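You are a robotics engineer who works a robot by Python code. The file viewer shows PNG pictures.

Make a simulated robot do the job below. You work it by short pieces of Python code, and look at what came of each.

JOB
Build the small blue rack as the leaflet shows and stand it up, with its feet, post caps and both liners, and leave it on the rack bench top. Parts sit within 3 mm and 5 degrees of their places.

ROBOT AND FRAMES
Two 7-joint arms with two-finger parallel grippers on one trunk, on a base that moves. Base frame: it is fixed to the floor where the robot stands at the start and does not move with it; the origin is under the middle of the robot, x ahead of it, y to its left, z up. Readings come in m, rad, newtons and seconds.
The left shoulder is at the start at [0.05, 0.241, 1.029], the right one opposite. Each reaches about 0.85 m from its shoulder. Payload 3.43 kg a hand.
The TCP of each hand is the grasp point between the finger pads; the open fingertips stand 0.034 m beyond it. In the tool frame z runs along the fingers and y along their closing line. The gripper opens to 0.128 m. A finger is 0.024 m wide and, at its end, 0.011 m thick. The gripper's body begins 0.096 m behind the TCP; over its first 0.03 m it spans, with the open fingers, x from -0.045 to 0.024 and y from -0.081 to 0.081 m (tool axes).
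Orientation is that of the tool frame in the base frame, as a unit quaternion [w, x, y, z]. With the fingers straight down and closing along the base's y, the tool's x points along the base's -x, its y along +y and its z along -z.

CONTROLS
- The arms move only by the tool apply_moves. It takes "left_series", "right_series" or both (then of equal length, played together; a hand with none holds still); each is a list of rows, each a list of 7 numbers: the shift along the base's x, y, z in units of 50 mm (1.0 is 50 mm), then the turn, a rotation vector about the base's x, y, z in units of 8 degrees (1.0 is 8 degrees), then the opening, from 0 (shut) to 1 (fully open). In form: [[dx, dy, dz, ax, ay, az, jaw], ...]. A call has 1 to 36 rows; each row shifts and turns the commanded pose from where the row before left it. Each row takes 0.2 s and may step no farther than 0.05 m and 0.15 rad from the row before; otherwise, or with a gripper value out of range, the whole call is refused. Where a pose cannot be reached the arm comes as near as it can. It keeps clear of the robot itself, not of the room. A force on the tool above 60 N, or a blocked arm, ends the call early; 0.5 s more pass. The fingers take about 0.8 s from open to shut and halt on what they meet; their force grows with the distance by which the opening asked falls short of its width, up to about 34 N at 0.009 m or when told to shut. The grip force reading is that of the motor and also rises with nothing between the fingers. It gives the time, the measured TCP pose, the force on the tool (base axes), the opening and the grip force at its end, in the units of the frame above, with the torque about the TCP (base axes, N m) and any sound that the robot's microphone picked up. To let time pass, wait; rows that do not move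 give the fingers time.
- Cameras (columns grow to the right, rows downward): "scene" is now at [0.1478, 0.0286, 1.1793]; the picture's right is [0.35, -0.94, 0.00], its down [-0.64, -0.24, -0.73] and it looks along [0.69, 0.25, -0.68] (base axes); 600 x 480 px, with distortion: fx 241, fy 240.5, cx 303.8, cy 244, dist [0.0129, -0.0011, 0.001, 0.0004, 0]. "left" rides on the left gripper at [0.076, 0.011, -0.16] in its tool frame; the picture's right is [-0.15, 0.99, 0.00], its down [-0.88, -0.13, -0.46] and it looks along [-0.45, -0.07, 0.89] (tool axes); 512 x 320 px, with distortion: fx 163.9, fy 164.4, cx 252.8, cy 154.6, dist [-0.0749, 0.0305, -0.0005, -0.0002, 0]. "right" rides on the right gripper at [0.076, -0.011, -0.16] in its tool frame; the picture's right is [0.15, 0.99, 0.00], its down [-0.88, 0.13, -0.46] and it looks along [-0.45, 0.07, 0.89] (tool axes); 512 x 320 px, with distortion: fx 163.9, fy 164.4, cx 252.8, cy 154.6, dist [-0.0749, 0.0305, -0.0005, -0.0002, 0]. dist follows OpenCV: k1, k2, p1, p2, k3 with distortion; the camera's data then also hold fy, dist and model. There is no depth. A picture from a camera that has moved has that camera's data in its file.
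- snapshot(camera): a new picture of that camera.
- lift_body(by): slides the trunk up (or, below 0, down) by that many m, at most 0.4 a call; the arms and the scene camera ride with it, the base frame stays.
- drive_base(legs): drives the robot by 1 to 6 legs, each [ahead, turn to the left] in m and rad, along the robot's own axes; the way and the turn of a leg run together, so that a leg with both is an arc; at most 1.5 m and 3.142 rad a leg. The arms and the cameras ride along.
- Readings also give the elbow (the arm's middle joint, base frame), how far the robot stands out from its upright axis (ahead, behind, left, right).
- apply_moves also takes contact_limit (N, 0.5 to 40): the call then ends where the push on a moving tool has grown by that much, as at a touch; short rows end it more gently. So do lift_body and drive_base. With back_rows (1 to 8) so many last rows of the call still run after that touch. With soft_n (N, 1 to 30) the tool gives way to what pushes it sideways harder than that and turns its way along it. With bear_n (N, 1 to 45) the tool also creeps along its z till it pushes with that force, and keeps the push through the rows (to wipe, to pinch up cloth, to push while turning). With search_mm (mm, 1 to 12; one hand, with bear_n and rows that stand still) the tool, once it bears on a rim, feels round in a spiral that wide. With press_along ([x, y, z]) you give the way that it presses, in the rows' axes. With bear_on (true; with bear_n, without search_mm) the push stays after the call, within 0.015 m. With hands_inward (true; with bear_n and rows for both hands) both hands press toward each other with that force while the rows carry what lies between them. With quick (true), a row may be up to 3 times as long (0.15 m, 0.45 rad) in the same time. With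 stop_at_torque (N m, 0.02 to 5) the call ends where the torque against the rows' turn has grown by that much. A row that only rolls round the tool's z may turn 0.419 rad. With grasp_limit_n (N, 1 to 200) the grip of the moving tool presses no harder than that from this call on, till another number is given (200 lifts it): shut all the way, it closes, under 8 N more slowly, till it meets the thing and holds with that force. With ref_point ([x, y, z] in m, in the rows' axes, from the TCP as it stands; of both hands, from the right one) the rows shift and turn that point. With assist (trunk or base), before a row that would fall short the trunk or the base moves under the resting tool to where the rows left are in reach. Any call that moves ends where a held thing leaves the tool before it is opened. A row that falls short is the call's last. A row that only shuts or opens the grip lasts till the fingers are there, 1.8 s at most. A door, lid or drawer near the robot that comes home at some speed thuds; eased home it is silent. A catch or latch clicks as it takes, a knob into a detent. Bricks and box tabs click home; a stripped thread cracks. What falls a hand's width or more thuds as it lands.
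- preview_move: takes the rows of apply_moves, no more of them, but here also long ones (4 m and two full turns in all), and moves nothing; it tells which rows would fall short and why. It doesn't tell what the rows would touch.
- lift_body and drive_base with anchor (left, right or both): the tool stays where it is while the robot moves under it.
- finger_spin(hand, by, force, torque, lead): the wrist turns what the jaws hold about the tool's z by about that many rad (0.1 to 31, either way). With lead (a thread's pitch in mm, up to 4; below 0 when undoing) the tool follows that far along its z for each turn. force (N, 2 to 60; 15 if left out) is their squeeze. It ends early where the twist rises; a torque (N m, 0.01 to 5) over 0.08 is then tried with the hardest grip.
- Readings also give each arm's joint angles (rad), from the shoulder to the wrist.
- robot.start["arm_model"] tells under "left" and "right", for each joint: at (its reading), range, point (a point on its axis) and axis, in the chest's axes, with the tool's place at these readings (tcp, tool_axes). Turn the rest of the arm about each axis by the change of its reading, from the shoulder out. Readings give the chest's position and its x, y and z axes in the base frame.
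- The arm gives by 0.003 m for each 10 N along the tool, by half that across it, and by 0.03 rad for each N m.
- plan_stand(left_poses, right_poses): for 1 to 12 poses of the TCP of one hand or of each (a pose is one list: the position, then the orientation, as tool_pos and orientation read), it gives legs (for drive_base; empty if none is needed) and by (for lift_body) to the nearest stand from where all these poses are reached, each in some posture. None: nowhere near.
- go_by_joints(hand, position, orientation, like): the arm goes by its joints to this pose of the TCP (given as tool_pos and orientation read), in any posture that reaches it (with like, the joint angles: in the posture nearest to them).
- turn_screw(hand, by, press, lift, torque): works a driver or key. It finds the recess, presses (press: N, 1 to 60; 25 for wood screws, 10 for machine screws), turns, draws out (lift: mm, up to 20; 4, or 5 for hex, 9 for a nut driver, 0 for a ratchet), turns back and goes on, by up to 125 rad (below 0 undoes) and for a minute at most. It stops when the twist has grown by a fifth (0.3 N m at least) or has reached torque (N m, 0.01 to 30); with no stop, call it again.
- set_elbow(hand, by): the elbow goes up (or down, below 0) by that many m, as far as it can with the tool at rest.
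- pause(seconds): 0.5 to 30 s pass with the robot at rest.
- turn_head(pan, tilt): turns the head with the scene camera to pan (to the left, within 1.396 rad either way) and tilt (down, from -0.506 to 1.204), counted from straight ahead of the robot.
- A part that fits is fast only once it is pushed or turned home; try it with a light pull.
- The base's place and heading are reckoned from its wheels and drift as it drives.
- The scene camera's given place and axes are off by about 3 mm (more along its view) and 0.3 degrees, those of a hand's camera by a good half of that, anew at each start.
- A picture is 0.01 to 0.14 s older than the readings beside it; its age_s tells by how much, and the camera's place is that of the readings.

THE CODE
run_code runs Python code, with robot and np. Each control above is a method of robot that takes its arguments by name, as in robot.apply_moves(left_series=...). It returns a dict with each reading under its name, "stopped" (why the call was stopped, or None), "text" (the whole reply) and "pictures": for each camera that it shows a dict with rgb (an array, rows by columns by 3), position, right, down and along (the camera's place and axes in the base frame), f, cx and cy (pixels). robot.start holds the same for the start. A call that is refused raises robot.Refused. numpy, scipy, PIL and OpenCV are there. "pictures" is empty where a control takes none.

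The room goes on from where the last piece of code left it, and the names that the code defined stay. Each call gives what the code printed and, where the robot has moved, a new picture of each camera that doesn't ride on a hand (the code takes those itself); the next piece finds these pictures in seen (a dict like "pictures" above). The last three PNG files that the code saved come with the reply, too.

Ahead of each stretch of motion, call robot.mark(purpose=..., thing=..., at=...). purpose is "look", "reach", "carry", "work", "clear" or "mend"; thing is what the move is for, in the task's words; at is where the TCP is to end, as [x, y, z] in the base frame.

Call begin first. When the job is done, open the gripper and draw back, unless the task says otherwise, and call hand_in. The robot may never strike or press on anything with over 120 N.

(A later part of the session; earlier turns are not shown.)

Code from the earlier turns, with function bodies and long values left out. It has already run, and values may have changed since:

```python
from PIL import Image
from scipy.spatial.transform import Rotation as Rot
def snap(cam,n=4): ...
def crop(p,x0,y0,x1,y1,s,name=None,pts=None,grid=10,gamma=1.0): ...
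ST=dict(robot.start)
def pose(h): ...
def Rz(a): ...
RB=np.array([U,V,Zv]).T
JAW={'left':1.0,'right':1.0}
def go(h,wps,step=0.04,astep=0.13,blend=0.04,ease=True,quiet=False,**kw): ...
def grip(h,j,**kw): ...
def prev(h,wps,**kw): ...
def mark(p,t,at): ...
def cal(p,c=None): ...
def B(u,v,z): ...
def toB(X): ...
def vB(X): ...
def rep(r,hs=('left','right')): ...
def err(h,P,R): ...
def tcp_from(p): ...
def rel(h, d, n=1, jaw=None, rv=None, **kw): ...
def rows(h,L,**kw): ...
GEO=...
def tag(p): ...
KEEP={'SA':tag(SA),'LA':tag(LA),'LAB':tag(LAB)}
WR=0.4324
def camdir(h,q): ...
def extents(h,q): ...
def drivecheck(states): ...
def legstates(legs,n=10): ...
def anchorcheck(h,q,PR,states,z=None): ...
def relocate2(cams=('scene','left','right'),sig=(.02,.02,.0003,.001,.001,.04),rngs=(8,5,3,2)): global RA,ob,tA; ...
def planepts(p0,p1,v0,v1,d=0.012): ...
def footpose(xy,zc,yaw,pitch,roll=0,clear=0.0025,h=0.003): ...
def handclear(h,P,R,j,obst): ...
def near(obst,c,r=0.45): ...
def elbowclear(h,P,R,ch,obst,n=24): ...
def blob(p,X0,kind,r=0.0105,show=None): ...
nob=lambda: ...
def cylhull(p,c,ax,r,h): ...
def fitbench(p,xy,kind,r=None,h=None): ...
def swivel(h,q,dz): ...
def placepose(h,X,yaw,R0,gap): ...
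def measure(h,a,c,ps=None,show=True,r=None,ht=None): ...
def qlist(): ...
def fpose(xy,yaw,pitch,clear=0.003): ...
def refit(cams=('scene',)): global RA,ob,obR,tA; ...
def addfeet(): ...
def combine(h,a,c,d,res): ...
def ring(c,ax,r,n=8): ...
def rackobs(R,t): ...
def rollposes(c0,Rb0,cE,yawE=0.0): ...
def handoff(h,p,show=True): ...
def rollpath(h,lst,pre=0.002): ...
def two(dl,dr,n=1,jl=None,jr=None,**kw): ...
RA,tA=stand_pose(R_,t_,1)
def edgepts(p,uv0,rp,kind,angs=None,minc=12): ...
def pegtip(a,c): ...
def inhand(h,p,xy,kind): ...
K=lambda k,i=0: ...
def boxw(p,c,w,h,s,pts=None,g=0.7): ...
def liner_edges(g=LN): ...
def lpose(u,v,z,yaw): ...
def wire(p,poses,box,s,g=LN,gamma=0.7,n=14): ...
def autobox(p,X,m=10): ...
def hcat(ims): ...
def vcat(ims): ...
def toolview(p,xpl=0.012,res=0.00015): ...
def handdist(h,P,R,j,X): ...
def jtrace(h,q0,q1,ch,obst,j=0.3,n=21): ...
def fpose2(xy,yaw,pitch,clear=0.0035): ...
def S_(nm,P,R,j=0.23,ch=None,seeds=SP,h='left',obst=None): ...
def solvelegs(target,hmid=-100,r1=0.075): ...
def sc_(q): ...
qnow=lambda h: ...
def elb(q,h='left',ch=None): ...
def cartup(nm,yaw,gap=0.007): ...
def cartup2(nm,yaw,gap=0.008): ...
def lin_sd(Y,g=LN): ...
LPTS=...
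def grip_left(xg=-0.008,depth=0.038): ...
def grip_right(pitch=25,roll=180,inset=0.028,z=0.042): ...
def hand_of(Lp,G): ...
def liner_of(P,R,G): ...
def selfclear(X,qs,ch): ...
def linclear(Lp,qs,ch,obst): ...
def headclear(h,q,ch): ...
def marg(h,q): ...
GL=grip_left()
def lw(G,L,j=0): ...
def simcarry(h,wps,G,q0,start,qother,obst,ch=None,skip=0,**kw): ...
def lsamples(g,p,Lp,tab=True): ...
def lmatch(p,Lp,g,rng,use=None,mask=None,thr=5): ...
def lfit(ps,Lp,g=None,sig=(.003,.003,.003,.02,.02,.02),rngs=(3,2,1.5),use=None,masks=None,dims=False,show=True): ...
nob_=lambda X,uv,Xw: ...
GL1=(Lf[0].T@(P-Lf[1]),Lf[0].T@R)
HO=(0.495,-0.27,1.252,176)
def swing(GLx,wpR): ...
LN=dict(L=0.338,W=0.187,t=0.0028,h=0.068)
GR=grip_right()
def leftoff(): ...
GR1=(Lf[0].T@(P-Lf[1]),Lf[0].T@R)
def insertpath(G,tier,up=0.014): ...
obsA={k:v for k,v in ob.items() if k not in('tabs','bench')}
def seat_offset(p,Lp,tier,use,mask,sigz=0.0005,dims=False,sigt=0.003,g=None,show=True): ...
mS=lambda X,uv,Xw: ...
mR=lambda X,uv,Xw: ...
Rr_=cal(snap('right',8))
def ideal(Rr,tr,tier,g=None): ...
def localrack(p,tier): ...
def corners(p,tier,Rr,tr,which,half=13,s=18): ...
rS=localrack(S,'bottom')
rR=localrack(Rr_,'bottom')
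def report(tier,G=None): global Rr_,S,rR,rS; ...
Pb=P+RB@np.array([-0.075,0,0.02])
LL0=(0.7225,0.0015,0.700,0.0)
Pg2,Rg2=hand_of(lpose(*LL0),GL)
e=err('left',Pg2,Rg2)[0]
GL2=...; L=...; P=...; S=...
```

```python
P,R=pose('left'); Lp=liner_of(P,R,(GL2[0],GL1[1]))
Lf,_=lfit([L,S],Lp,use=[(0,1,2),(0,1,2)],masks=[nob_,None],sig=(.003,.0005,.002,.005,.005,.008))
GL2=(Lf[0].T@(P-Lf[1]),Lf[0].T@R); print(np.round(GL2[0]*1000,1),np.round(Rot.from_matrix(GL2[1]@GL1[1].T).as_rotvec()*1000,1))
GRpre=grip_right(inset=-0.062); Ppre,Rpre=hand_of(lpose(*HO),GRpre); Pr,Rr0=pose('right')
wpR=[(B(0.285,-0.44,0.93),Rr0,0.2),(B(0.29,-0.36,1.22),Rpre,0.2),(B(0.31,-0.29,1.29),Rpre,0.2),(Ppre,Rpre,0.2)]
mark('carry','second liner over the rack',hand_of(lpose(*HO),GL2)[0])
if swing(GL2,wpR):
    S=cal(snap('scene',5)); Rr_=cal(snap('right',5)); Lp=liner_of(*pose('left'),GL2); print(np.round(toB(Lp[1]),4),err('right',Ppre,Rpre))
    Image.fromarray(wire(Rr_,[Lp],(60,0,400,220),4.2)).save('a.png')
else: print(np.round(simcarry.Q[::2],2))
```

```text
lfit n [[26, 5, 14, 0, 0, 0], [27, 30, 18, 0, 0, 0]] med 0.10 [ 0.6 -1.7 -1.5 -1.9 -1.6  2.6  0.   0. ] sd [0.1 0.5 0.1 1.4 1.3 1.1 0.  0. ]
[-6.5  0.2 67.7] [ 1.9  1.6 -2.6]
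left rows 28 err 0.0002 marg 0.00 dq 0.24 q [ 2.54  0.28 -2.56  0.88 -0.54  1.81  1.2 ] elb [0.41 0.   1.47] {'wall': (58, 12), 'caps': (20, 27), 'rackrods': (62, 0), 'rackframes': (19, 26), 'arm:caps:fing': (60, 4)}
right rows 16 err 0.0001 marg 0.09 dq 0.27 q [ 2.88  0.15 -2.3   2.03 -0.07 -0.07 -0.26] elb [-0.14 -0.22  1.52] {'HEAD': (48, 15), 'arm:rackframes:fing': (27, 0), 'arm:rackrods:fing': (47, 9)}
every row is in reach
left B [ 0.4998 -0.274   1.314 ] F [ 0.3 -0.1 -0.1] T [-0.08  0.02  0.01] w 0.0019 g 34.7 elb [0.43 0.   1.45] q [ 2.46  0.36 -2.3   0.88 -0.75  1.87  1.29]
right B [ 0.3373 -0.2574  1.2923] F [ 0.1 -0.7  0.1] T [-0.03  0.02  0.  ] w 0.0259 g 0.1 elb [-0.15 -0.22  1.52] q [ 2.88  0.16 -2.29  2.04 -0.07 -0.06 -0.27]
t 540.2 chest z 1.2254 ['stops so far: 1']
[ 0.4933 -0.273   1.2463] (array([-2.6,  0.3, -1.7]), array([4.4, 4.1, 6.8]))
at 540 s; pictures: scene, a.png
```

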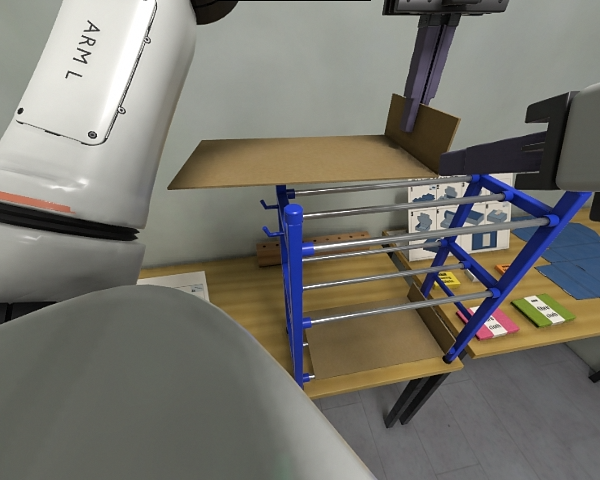

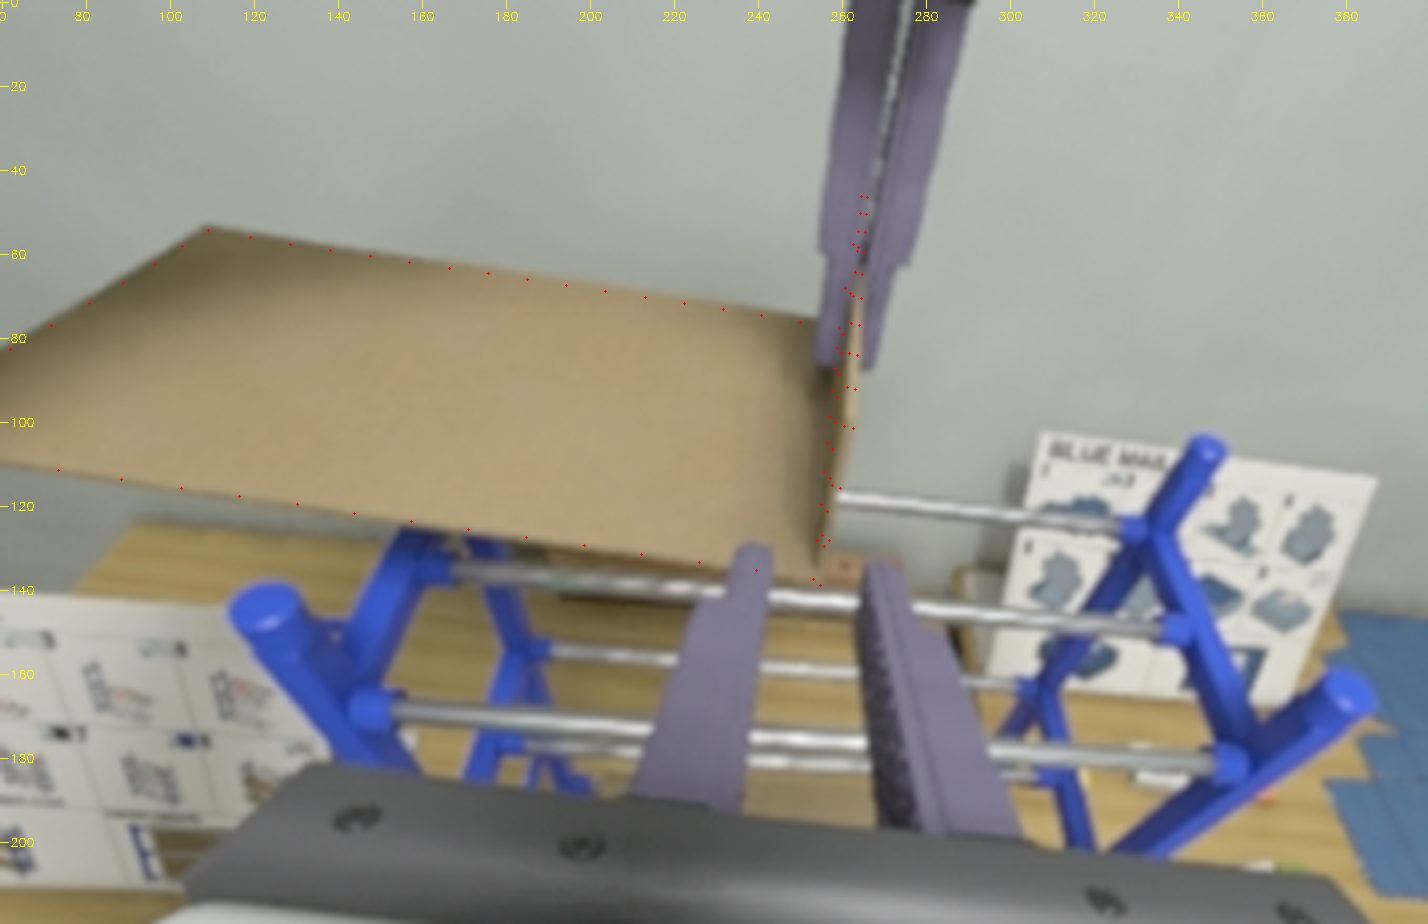

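```python
Lh=(Lp[0],Lp[1]+RB@np.array([0,0.0003,0.002])); Ph,Rh=hand_of(Lh,GR)
qa,pa=simcarry('right',[(Ph,Rh,0.13)],None,qnow('right'),pose('right'),qnow('left'),obsA,step=0.025); print(np.round(simcarry.Q,2))
wpR=insertpath(GR1,'middle'); JAW['right']=0
simcarry('right',wpR,GR1,qa,pa,qnow('left'),obsA,blend=0.02); print(np.round(simcarry.Q[::2],2)); JAW['right']=0.2
```

```text
right rows 6 err 0.0000 marg 0.11 dq 0.08 q [ 2.73 -0.07 -2.28  1.7  -0.04 -0.01 -0.25] elb [-0.06 -0.23  1.5 ] {'HEAD': (49, 0)}
[[ 2.86  0.14 -2.29  2.   -0.06 -0.06 -0.27]
 [ 2.83  0.09 -2.28  1.95 -0.06 -0.05 -0.26]
 [ 2.8   0.04 -2.28  1.88 -0.05 -0.04 -0.26]
 [ 2.77 -0.01 -2.28  1.8  -0.05 -0.03 -0.25]
 [ 2.74 -0.05 -2.28  1.74 -0.04 -0.02 -0.25]
 [ 2.73 -0.07 -2.28  1.7  -0.04 -0.01 -0.25]]
right rows 22 err 0.0001 marg 0.22 dq 0.14 q [ 1.78  0.35 -2.11  1.48 -0.35  0.02 -0.96] elb [-0.09 -0.43  1.28] {'body': (58, 14), 'lup': (54, 1), 'caps': (16, 0), 'rackrods': (14, 21), 'rackframes': (15, 0), 'HEAD': (65, 0), 'arm:caps:fing': (62, 5), 'arm:rackframes:fing': (13, 20)}
[[ 2.69 -0.03 -2.28  1.69 -0.07  0.02 -0.28]
 [ 2.55  0.14 -2.27  1.6  -0.17  0.15 -0.4 ]
 [ 2.47  0.35 -2.24  1.61 -0.25  0.27 -0.53]
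 [ 2.42  0.55 -2.21  1.6  -0.29  0.42 -0.65]
 [ 2.5   0.77 -2.26  1.74 -0.33  0.49 -0.7 ]
 [ 2.52  0.92 -2.33  1.88 -0.39  0.46 -0.75]
 [ 2.35  0.97 -2.34  1.97 -0.43  0.31 -0.87]
 [ 2.1   1.01 -2.28  1.99 -0.46  0.19 -1.02]
 [ 1.93  0.87 -2.21  1.94 -0.44  0.06 -1.05]
 [ 1.86  0.62 -2.16  1.77 -0.4  -0.01 -1.  ]
 [ 1.8   0.4  -2.12  1.54 -0.36  0.01 -0.97]]
at 540 s; pictures: none, as the robot has not moved
```

```python
mark('reach','second liner by the front of its tab',Ph)
go('right',[(Ph+RB@np.array([-0.001,0,-0.001]),Rh,0.13)],step=0.025); print(err('right',Ph,Rh))
Rr_=cal(snap('right',6)); Lp=liner_of(*pose('left'),GL2)
Image.fromarray(hcat([wire(Rr_,[Lp],(200,60,320,210),6),toolview(Rr_,xpl=0.013)])).save('a.png')
```

```text
right B [ 0.4288 -0.2667  1.2909] F [ 0.1  0.2 -1.2] T [-0.03 -0.02  0.01] w 0.0175 g 0.0 elb [-0.06 -0.22  1.5 ] q [ 2.73 -0.07 -2.28  1.7  -0.04 -0.01 -0.25]
t 541.9 chest z 1.2254 ['stops so far: 1']
(array([ 0.7, -0.1,  0.6]), array([-2.9, -2.1, -1.1]))
at 542 s; pictures: scene, a.png
```

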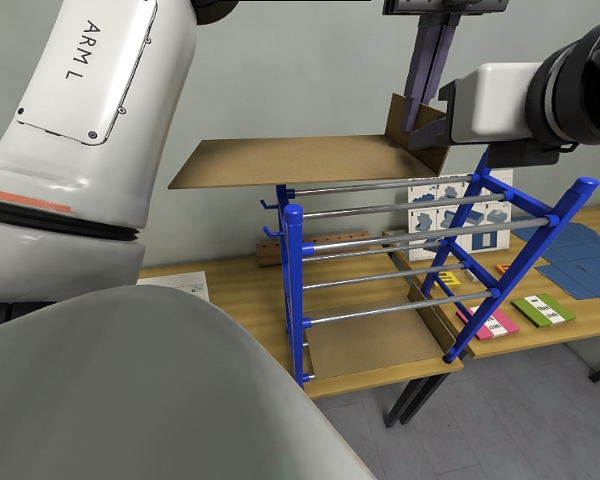

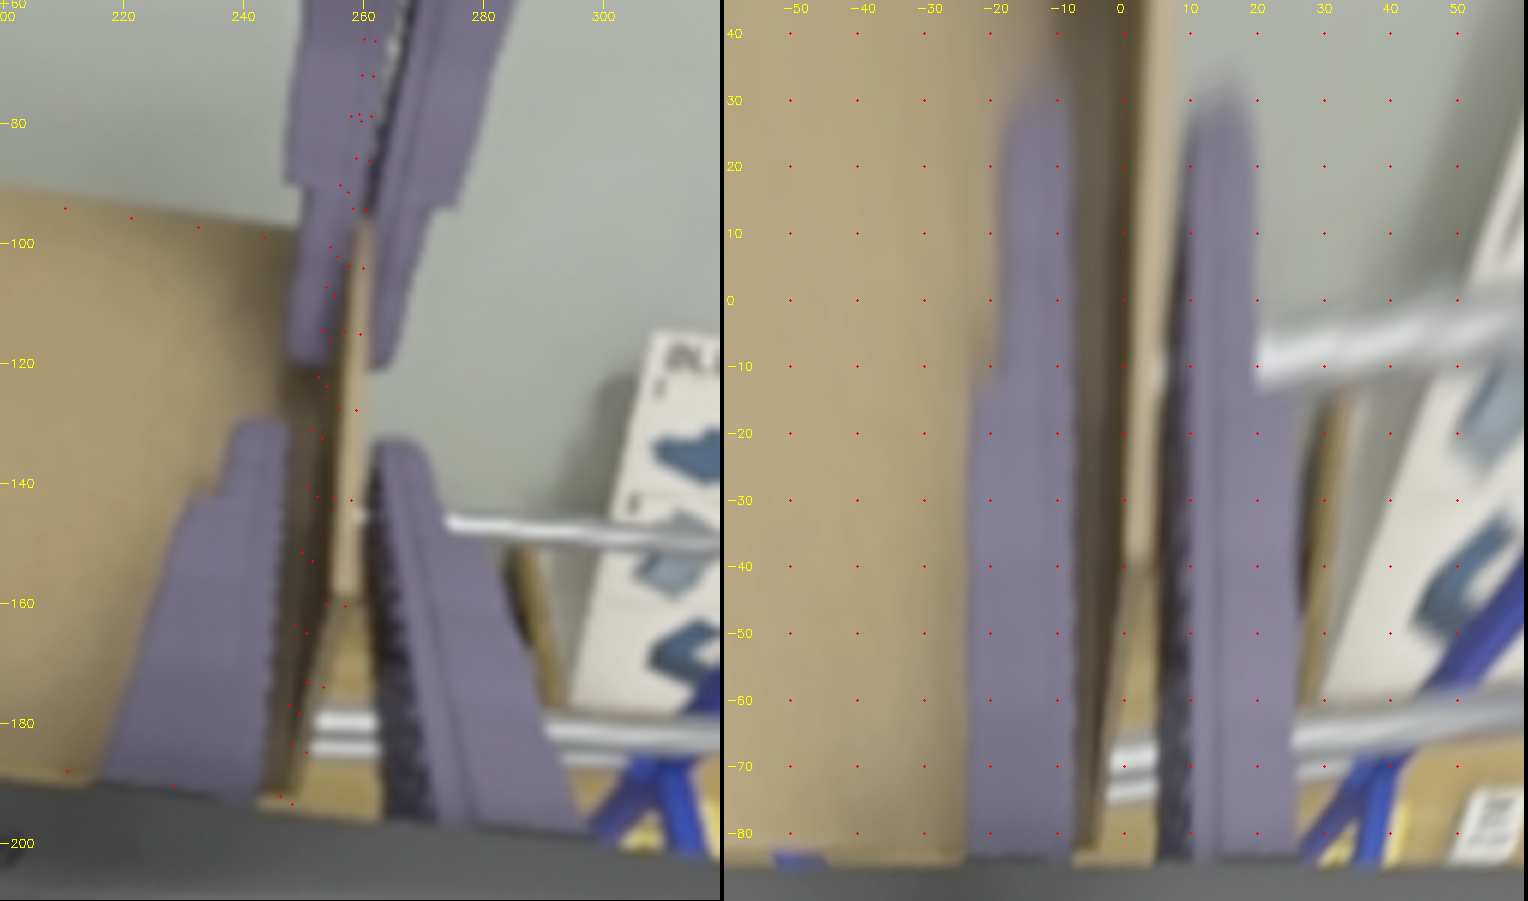

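```python
r=grip('right',0.0); rep(r,('left',))
if ST['right_finger_force']>25 and ST['right_gripper_width']>0.001:
    mark('clear','second liner',leftoff()[0][0])
    rows('left',[(0,0,0,0.15),(0,0,0,0.3)]); go('left',leftoff(),step=0.025)
    S=cal(snap('scene',5)); Rr_=cal(snap('right',6)); P,R=pose('right'); Lp=liner_of(P,R,GR1)
    mS=lambda X,uv,Xw:not(uv[0]>436 and uv[1]<150) and not(394<uv[0]<414 and uv[1]<104)
    mR=lambda X,uv,Xw:uv[1]<178
    Lf,_=lfit([S,Rr_],Lp,use=[None,(0,1,2)],masks=[mS,mR],rngs=(5,3,2),sig=(.003,.0025,.003,.015,.015,.015))
    GR2=(Lf[0].T@(P-Lf[1]),Lf[0].T@R); print(np.round(GR2[0]*1000,1),np.round(GR1[0]*1000,1),np.round(Rot.from_matrix(GR2[1]@GR1[1].T).as_rotvec()*1000,1))
    p1=K('ho1b',1); Image.fromarray(vcat([crop(p1,0,50,330,200,4.5,grid=20),crop(Rr_,0,50,330,200,4.5,grid=20)])).save('a.png'); Image.fromarray(wire(S,[Lf],autobox(S,LPTS@Lp[0].T+Lp[1],10),5)).save('b.png')
```

```text
right B [ 0.4285 -0.2657  1.2894] F [ 0.7 -1.5  0.1] T [ 0.01 -0.01 -0.04] w 0.0027 g 34.0 elb [-0.06 -0.22  1.5 ] q [ 2.73 -0.07 -2.28  1.7  -0.04 -0.01 -0.25]
t 542.6 chest z 1.2254 ['stops so far: 1']
left B [ 0.5002 -0.2739  1.3138] F [ 1.2  0.2 -0.2] T [-0.05  0.01 -0.04] w 0.0019 g 34.1 elb [ 0.43 -0.    1.45] q [ 2.46  0.36 -2.3   0.88 -0.75  1.87  1.29]
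t 542.6 chest z 1.2254 ['stops so far: 1']
left B [ 0.5    -0.2739  1.314 ] F [ 0.3 -0.2  0. ] T [ 0.01 -0.01  0.04] w 0.0381 g 0.2 elb [ 0.43 -0.    1.45] q [ 2.46  0.36 -2.3   0.88 -0.75  1.87  1.29]
t 543.8 chest z 1.2254 ['stops so far: 1']
left B [ 0.4895 -0.2686  1.3652] F [ 0.4 -0.1  0.2] T [0.03 0.02 0.  ] w 0.0381 g 0.1 elb [0.42 0.03 1.47] q [ 2.58  0.4  -2.22  0.97 -0.83  1.82  1.36]
t 545.0 chest z 1.2258 ['stops so far: 1']
lfit n [[30, 30, 18, 6, 7, 0], [30, 12, 10, 0, 0, 0]] med 0.63 [-1.6 -1.8  4.5 10.2 -7.4  5.3 -0.   0. ] sd [0.2 0.3 0.2 1.6 1.8 2.3 0.  0. ]
[66.6 -3.6 43.4] [67.4 -0.9 45.7] [10.7 -6.6 -5.2]
at 545 s; pictures: scene, a.png, b.png
```

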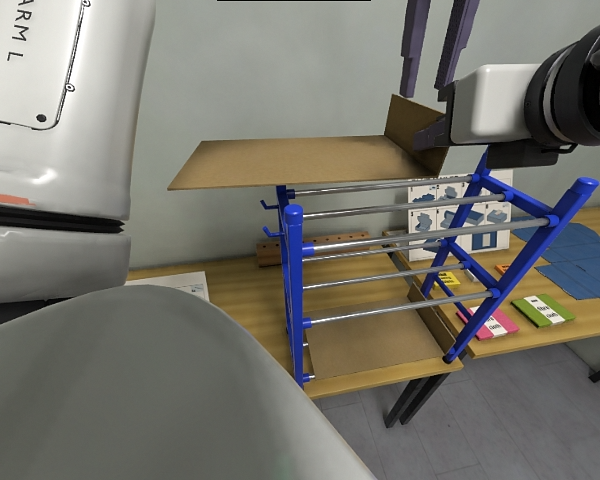

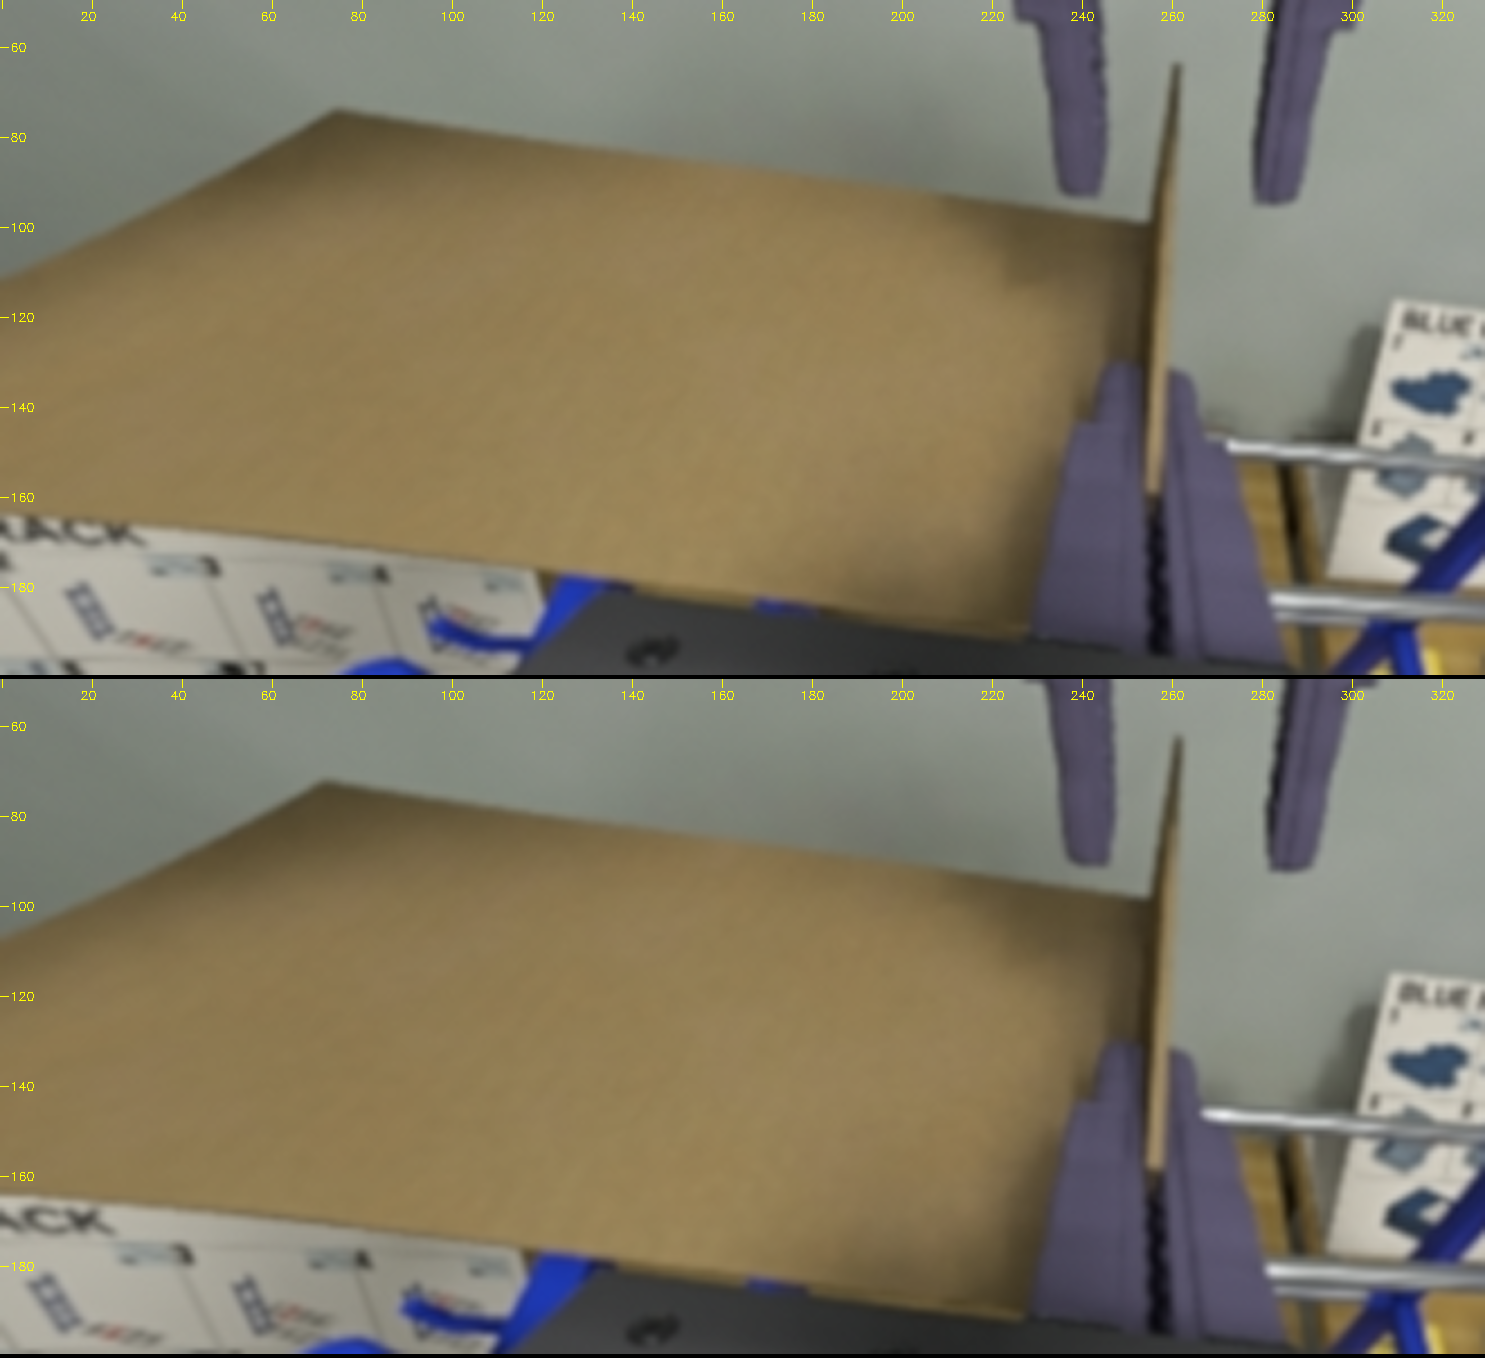

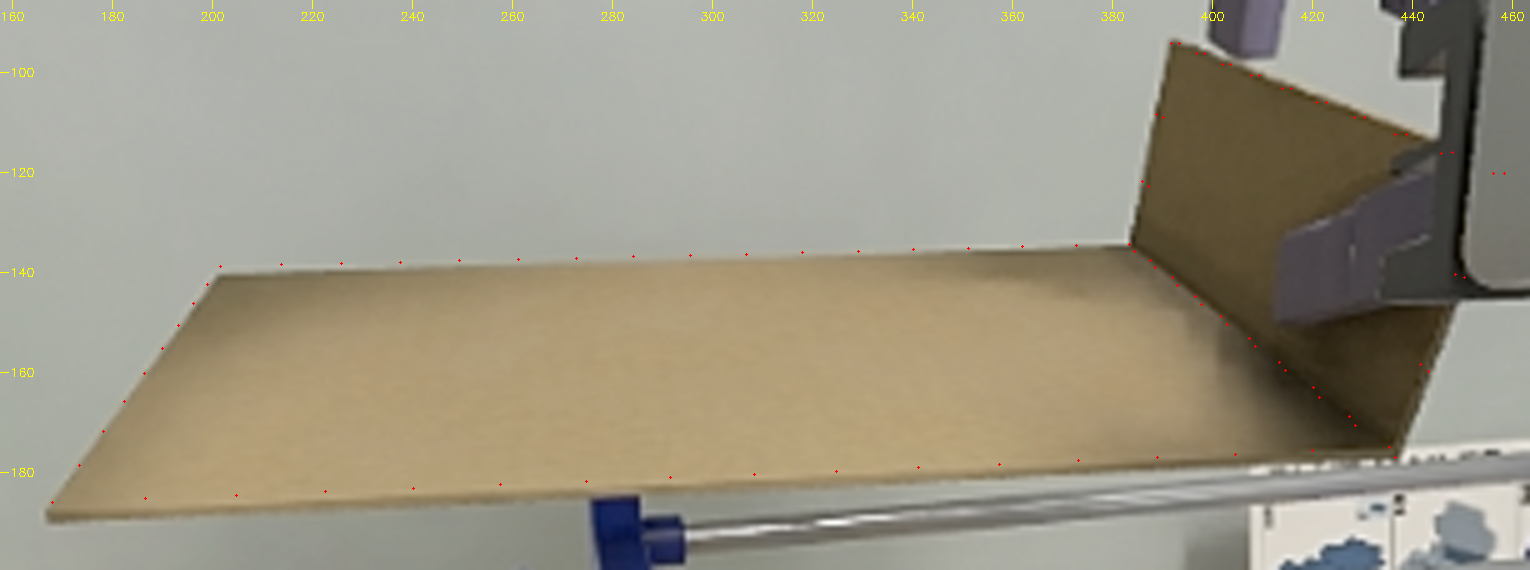

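```python
def inh(p):
    P,R=tcp_from(p); Lf,_=lfit([p],liner_of(P,R,GR1),use=[(0,1,2)],masks=[mR],rngs=(5,3,2),sig=(.002,.0002,.002,.015,.015,.004)); return Lf[0].T@(P-Lf[1]),Lf[0].T@R
Ga,Gb=inh(p1),inh(Rr_); GR2=(GR1[0]+Gb[0]-Ga[0],Gb[1]@Ga[1].T@GR1[1]); print(np.round(GR2[0]*1000,1),np.round(Rot.from_matrix(GR2[1]@GR1[1].T).as_rotvec()*1000,1))
wpR=insertpath(GR2,'middle'); wpR[0]=lw(GR2,[(0.47,-0.37,1.253,178)])[0]
simcarry('right',wpR,GR2,qnow('right'),pose('right'),qnow('left'),obsA,blend=0.02,step=0.033); ok=simcarry.err<0.003 and min(v[0] for v in simcarry.best.values())>=12
pr=prev('right',wpR,blend=0.02,step=0.033)
if ok and 'every row' in pr['text']:
    mark('carry','second liner into the middle tier',wpR[-1][0])
    go('right',wpR,blend=0.02,step=0.033); print(err('right',*wpR[-1][:2]))
    S=cal(snap('scene',6)); Rr_=cal(snap('right',6)); L=cal(snap('left',6)); Lp=liner_of(*pose('right'),GR2)
    print('robot',np.round(vB(Lp[1]+Lp[0]@np.array([0,-LN['L']/2,0])-(RA@np.array([0,0,WR/2])+tA))*1000,1),np.round(Rot.from_matrix(RB.T@Lp[0]@Rz(180)).as_rotvec()*1000,1))
    seat_offset(Rr_,Lp,'middle',(0,1,2),lambda X,uv,Xw:uv[1]<176,sigt=0.003,sigz=0.0005)
    Image.fromarray(wire(Rr_,[Lp],(0,0,340,210),4.5)).save('a.png'); Image.fromarray(wire(S,[Lp],autobox(S,LPTS@Lp[0].T+Lp[1],25),6)).save('b.png'); Image.fromarray(wire(L,[Lp],autobox(L,LPTS@Lp[0].T+Lp[1],30),7)).save('c.png')
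```

```text
lfit n [[30, 11, 11, 0, 0, 0]] med 0.09 [ -1.7  -0.   -0.5 -10.1  -8.5  -9.7  -0.    0. ] sd [0.5 0.2 0.5 2.4 3.1 3.8 0.  0. ]
lfit n [[30, 11, 10, 0, 0, 0]] med 0.09 [-2.4 -0.   3.5 -5.9 -8.  -7.9 -0.   0. ] sd [0.5 0.2 0.6 2.5 3.8 3.8 0.  0. ]
[67.  -1.3 42.3] [ 4.2  0.7 -1.8]
right rows 26 err 0.0000 marg 0.22 dq 0.12 q [ 1.77  0.35 -2.11  1.48 -0.36  0.01 -0.96] elb [-0.09 -0.43  1.28] {'body': (58, 17), 'lup': (67, 1), 'caps': (16, 0), 'rackrods': (14, 25), 'rackframes': (15, 0), 'HEAD': (60, 0), 'arm:caps:fing': (59, 6), 'arm:rackframes:fing': (13, 25)}
26 every row is in reach
right B [ 0.3928 -0.4489  1.0544] F [-1.3  0.9 -0.2] T [-0.07  0.    0.02] w 0.0021 g 34.7 elb [-0.1  -0.42  1.27] q [ 1.77  0.36 -2.1   1.48 -0.55  0.01 -0.78]
t 550.7 chest z 1.226 ['stops so far: 1']
(array([-2.2, -0. ,  1.1]), array([ 3. , -1.3, -3.8]))
robot [-1.  -0.4 21.6] [ 3.  -1.3 -3.8]
fit n [157] rms 0.46 [ 1.3 -0.6 -0.5  0.1 -1.2 -9.7] sd [0.3 0.2 0.1 0.9 1.2 1.7]
lfit n [[30, 10, 10, 0, 0, 0]] med 0.08 [-1.1 -3.3  0.6 -2.1 -1.5  9.2 -0.   0. ] sd [0.4 1.3 0.5 3.  2.7 4.5 0.  0. ]
right centre offset (mm) [-1.8 -3.1 22.2] yaw (mrad) -0.4 L,W 0.3380 0.1870
at 551 s; pictures: scene, a.png, b.png, c.png
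```

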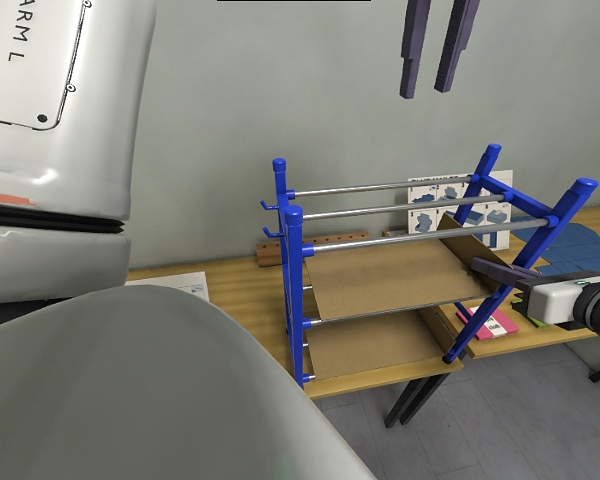

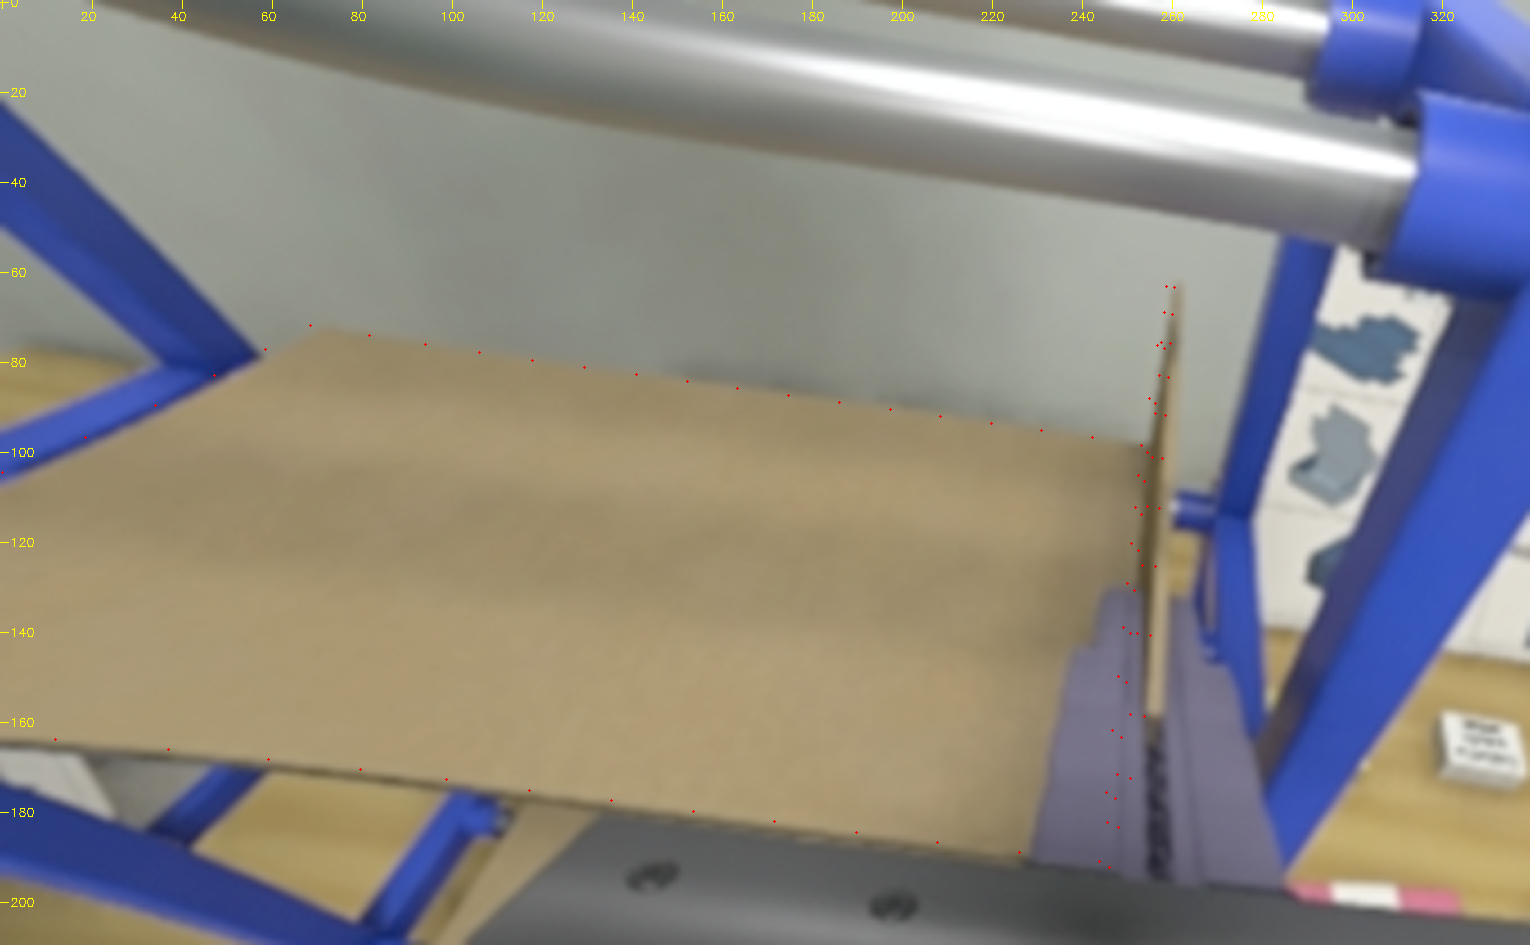

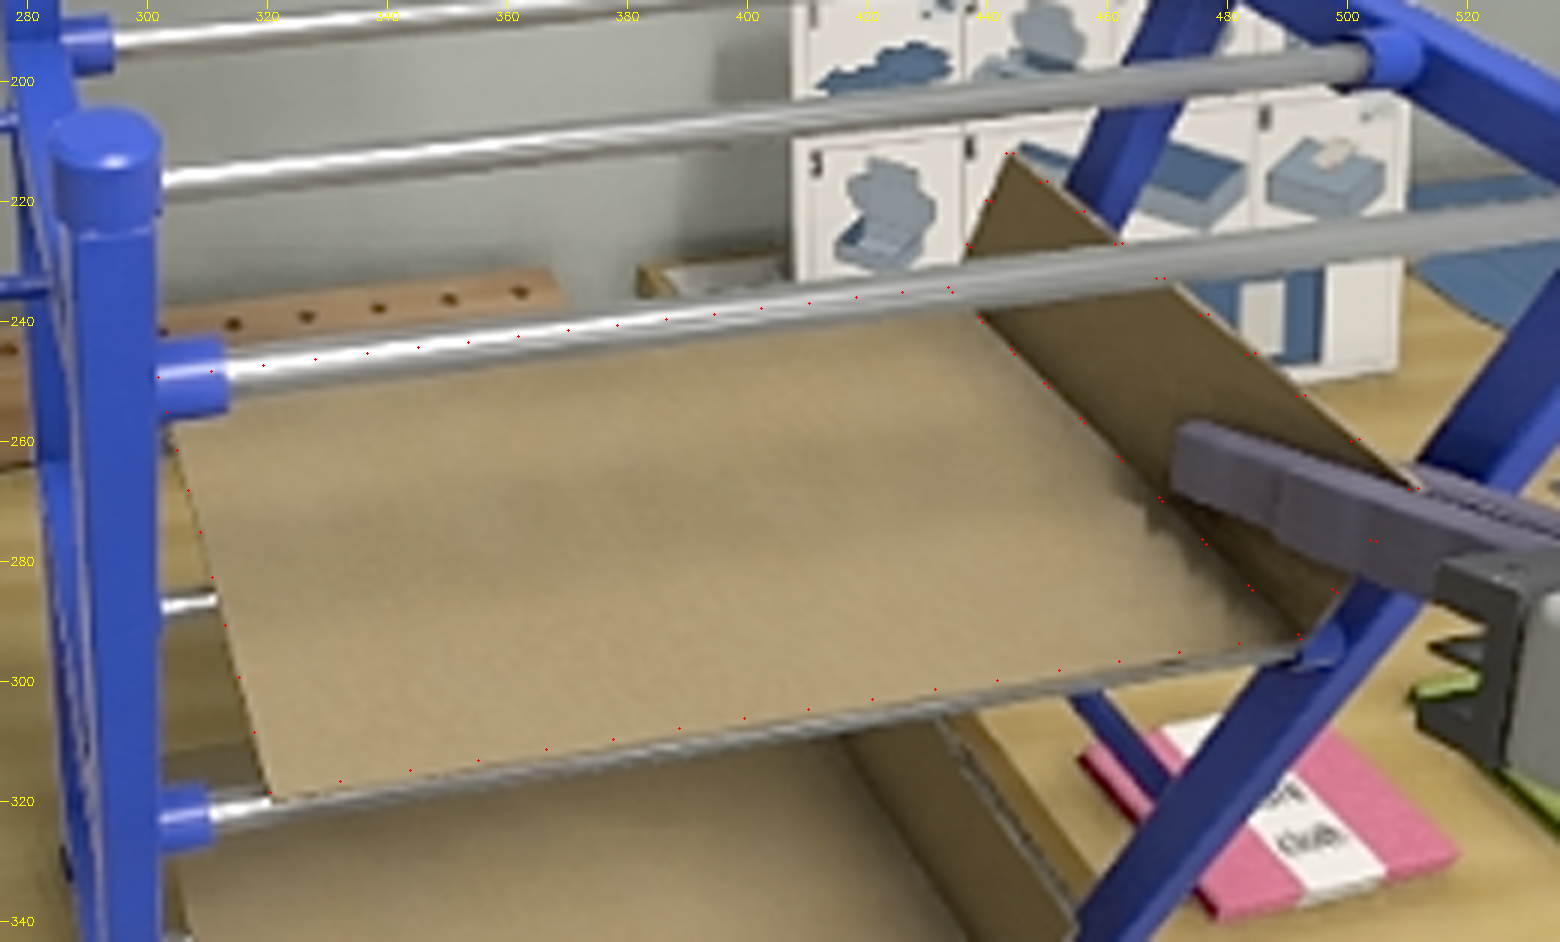

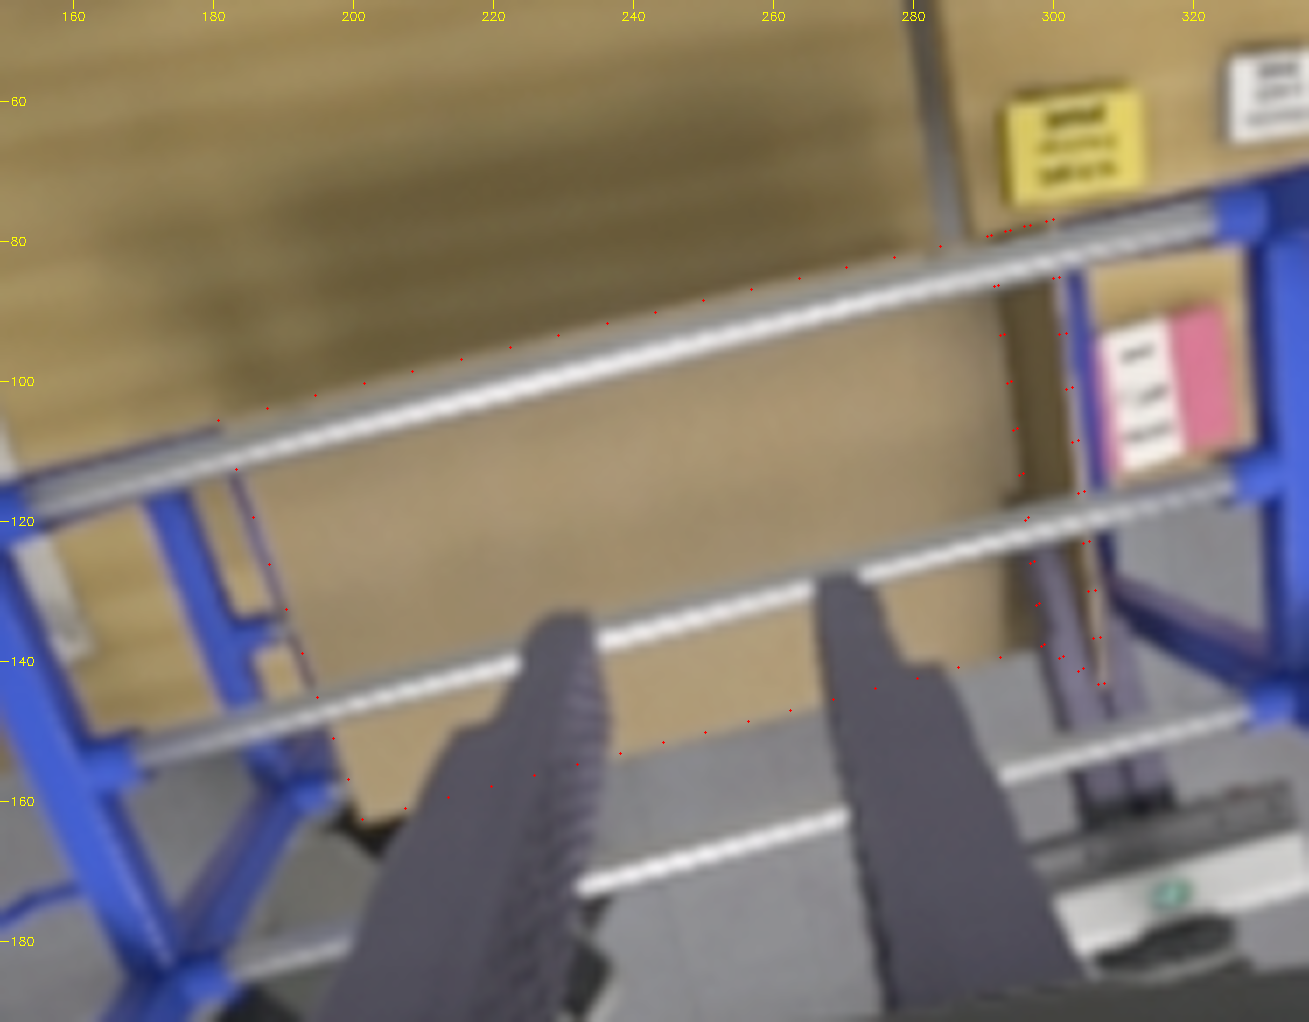

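```python
mark('carry','second liner onto the middle rods',pose('right')[0]+RB@np.array([0.0015,0.001,-0.0145]))
rel('right',(0.0003,0.001,-0.0135),n=4,contact_limit=3)
report('middle',GR2)
L=cal(snap('left',8)); rL=localrack(L,'middle'); Image.fromarray(vcat([hcat(corners(L,'middle',*rL,('FL','ML','RL'))),hcat(corners(L,'middle',*rL,('FM','RR','FR')))])).save('c.png')
```

```text
right B [ 0.3941 -0.4494  1.0401] F [ 0.1 -1.2  0.8] T [-0.04  0.    0.02] w 0.0021 g 33.9 elb [-0.09 -0.43  1.26] q [ 1.72  0.36 -2.08  1.47 -0.57  0.01 -0.79]
t 551.9 chest z 1.226 ['stops so far: 1']
robot [-0.2 -0.6  7.4] [ 3.6 -1.4 -1. ]
fit n [161] rms 0.39 [-0.6  0.2  0.9  4.1  1.8  3.1] sd [0.3 0.2 0.7 1.6 2.  1.2]
fit n [134] rms 0.45 [  0.4  -0.1   1.6  -3.8  -1.2 -10.6] sd [0.4 0.2 0.3 1.5 1.9 2. ]
fit n [152] rms 0.72 [-1.7  0.5  0.  -1.5  0.8 -7.2] sd [0.5 0.4 0.8 3.5 3.3 1.9]
at 552 s; pictures: scene, a.png, b.png, c.png
```

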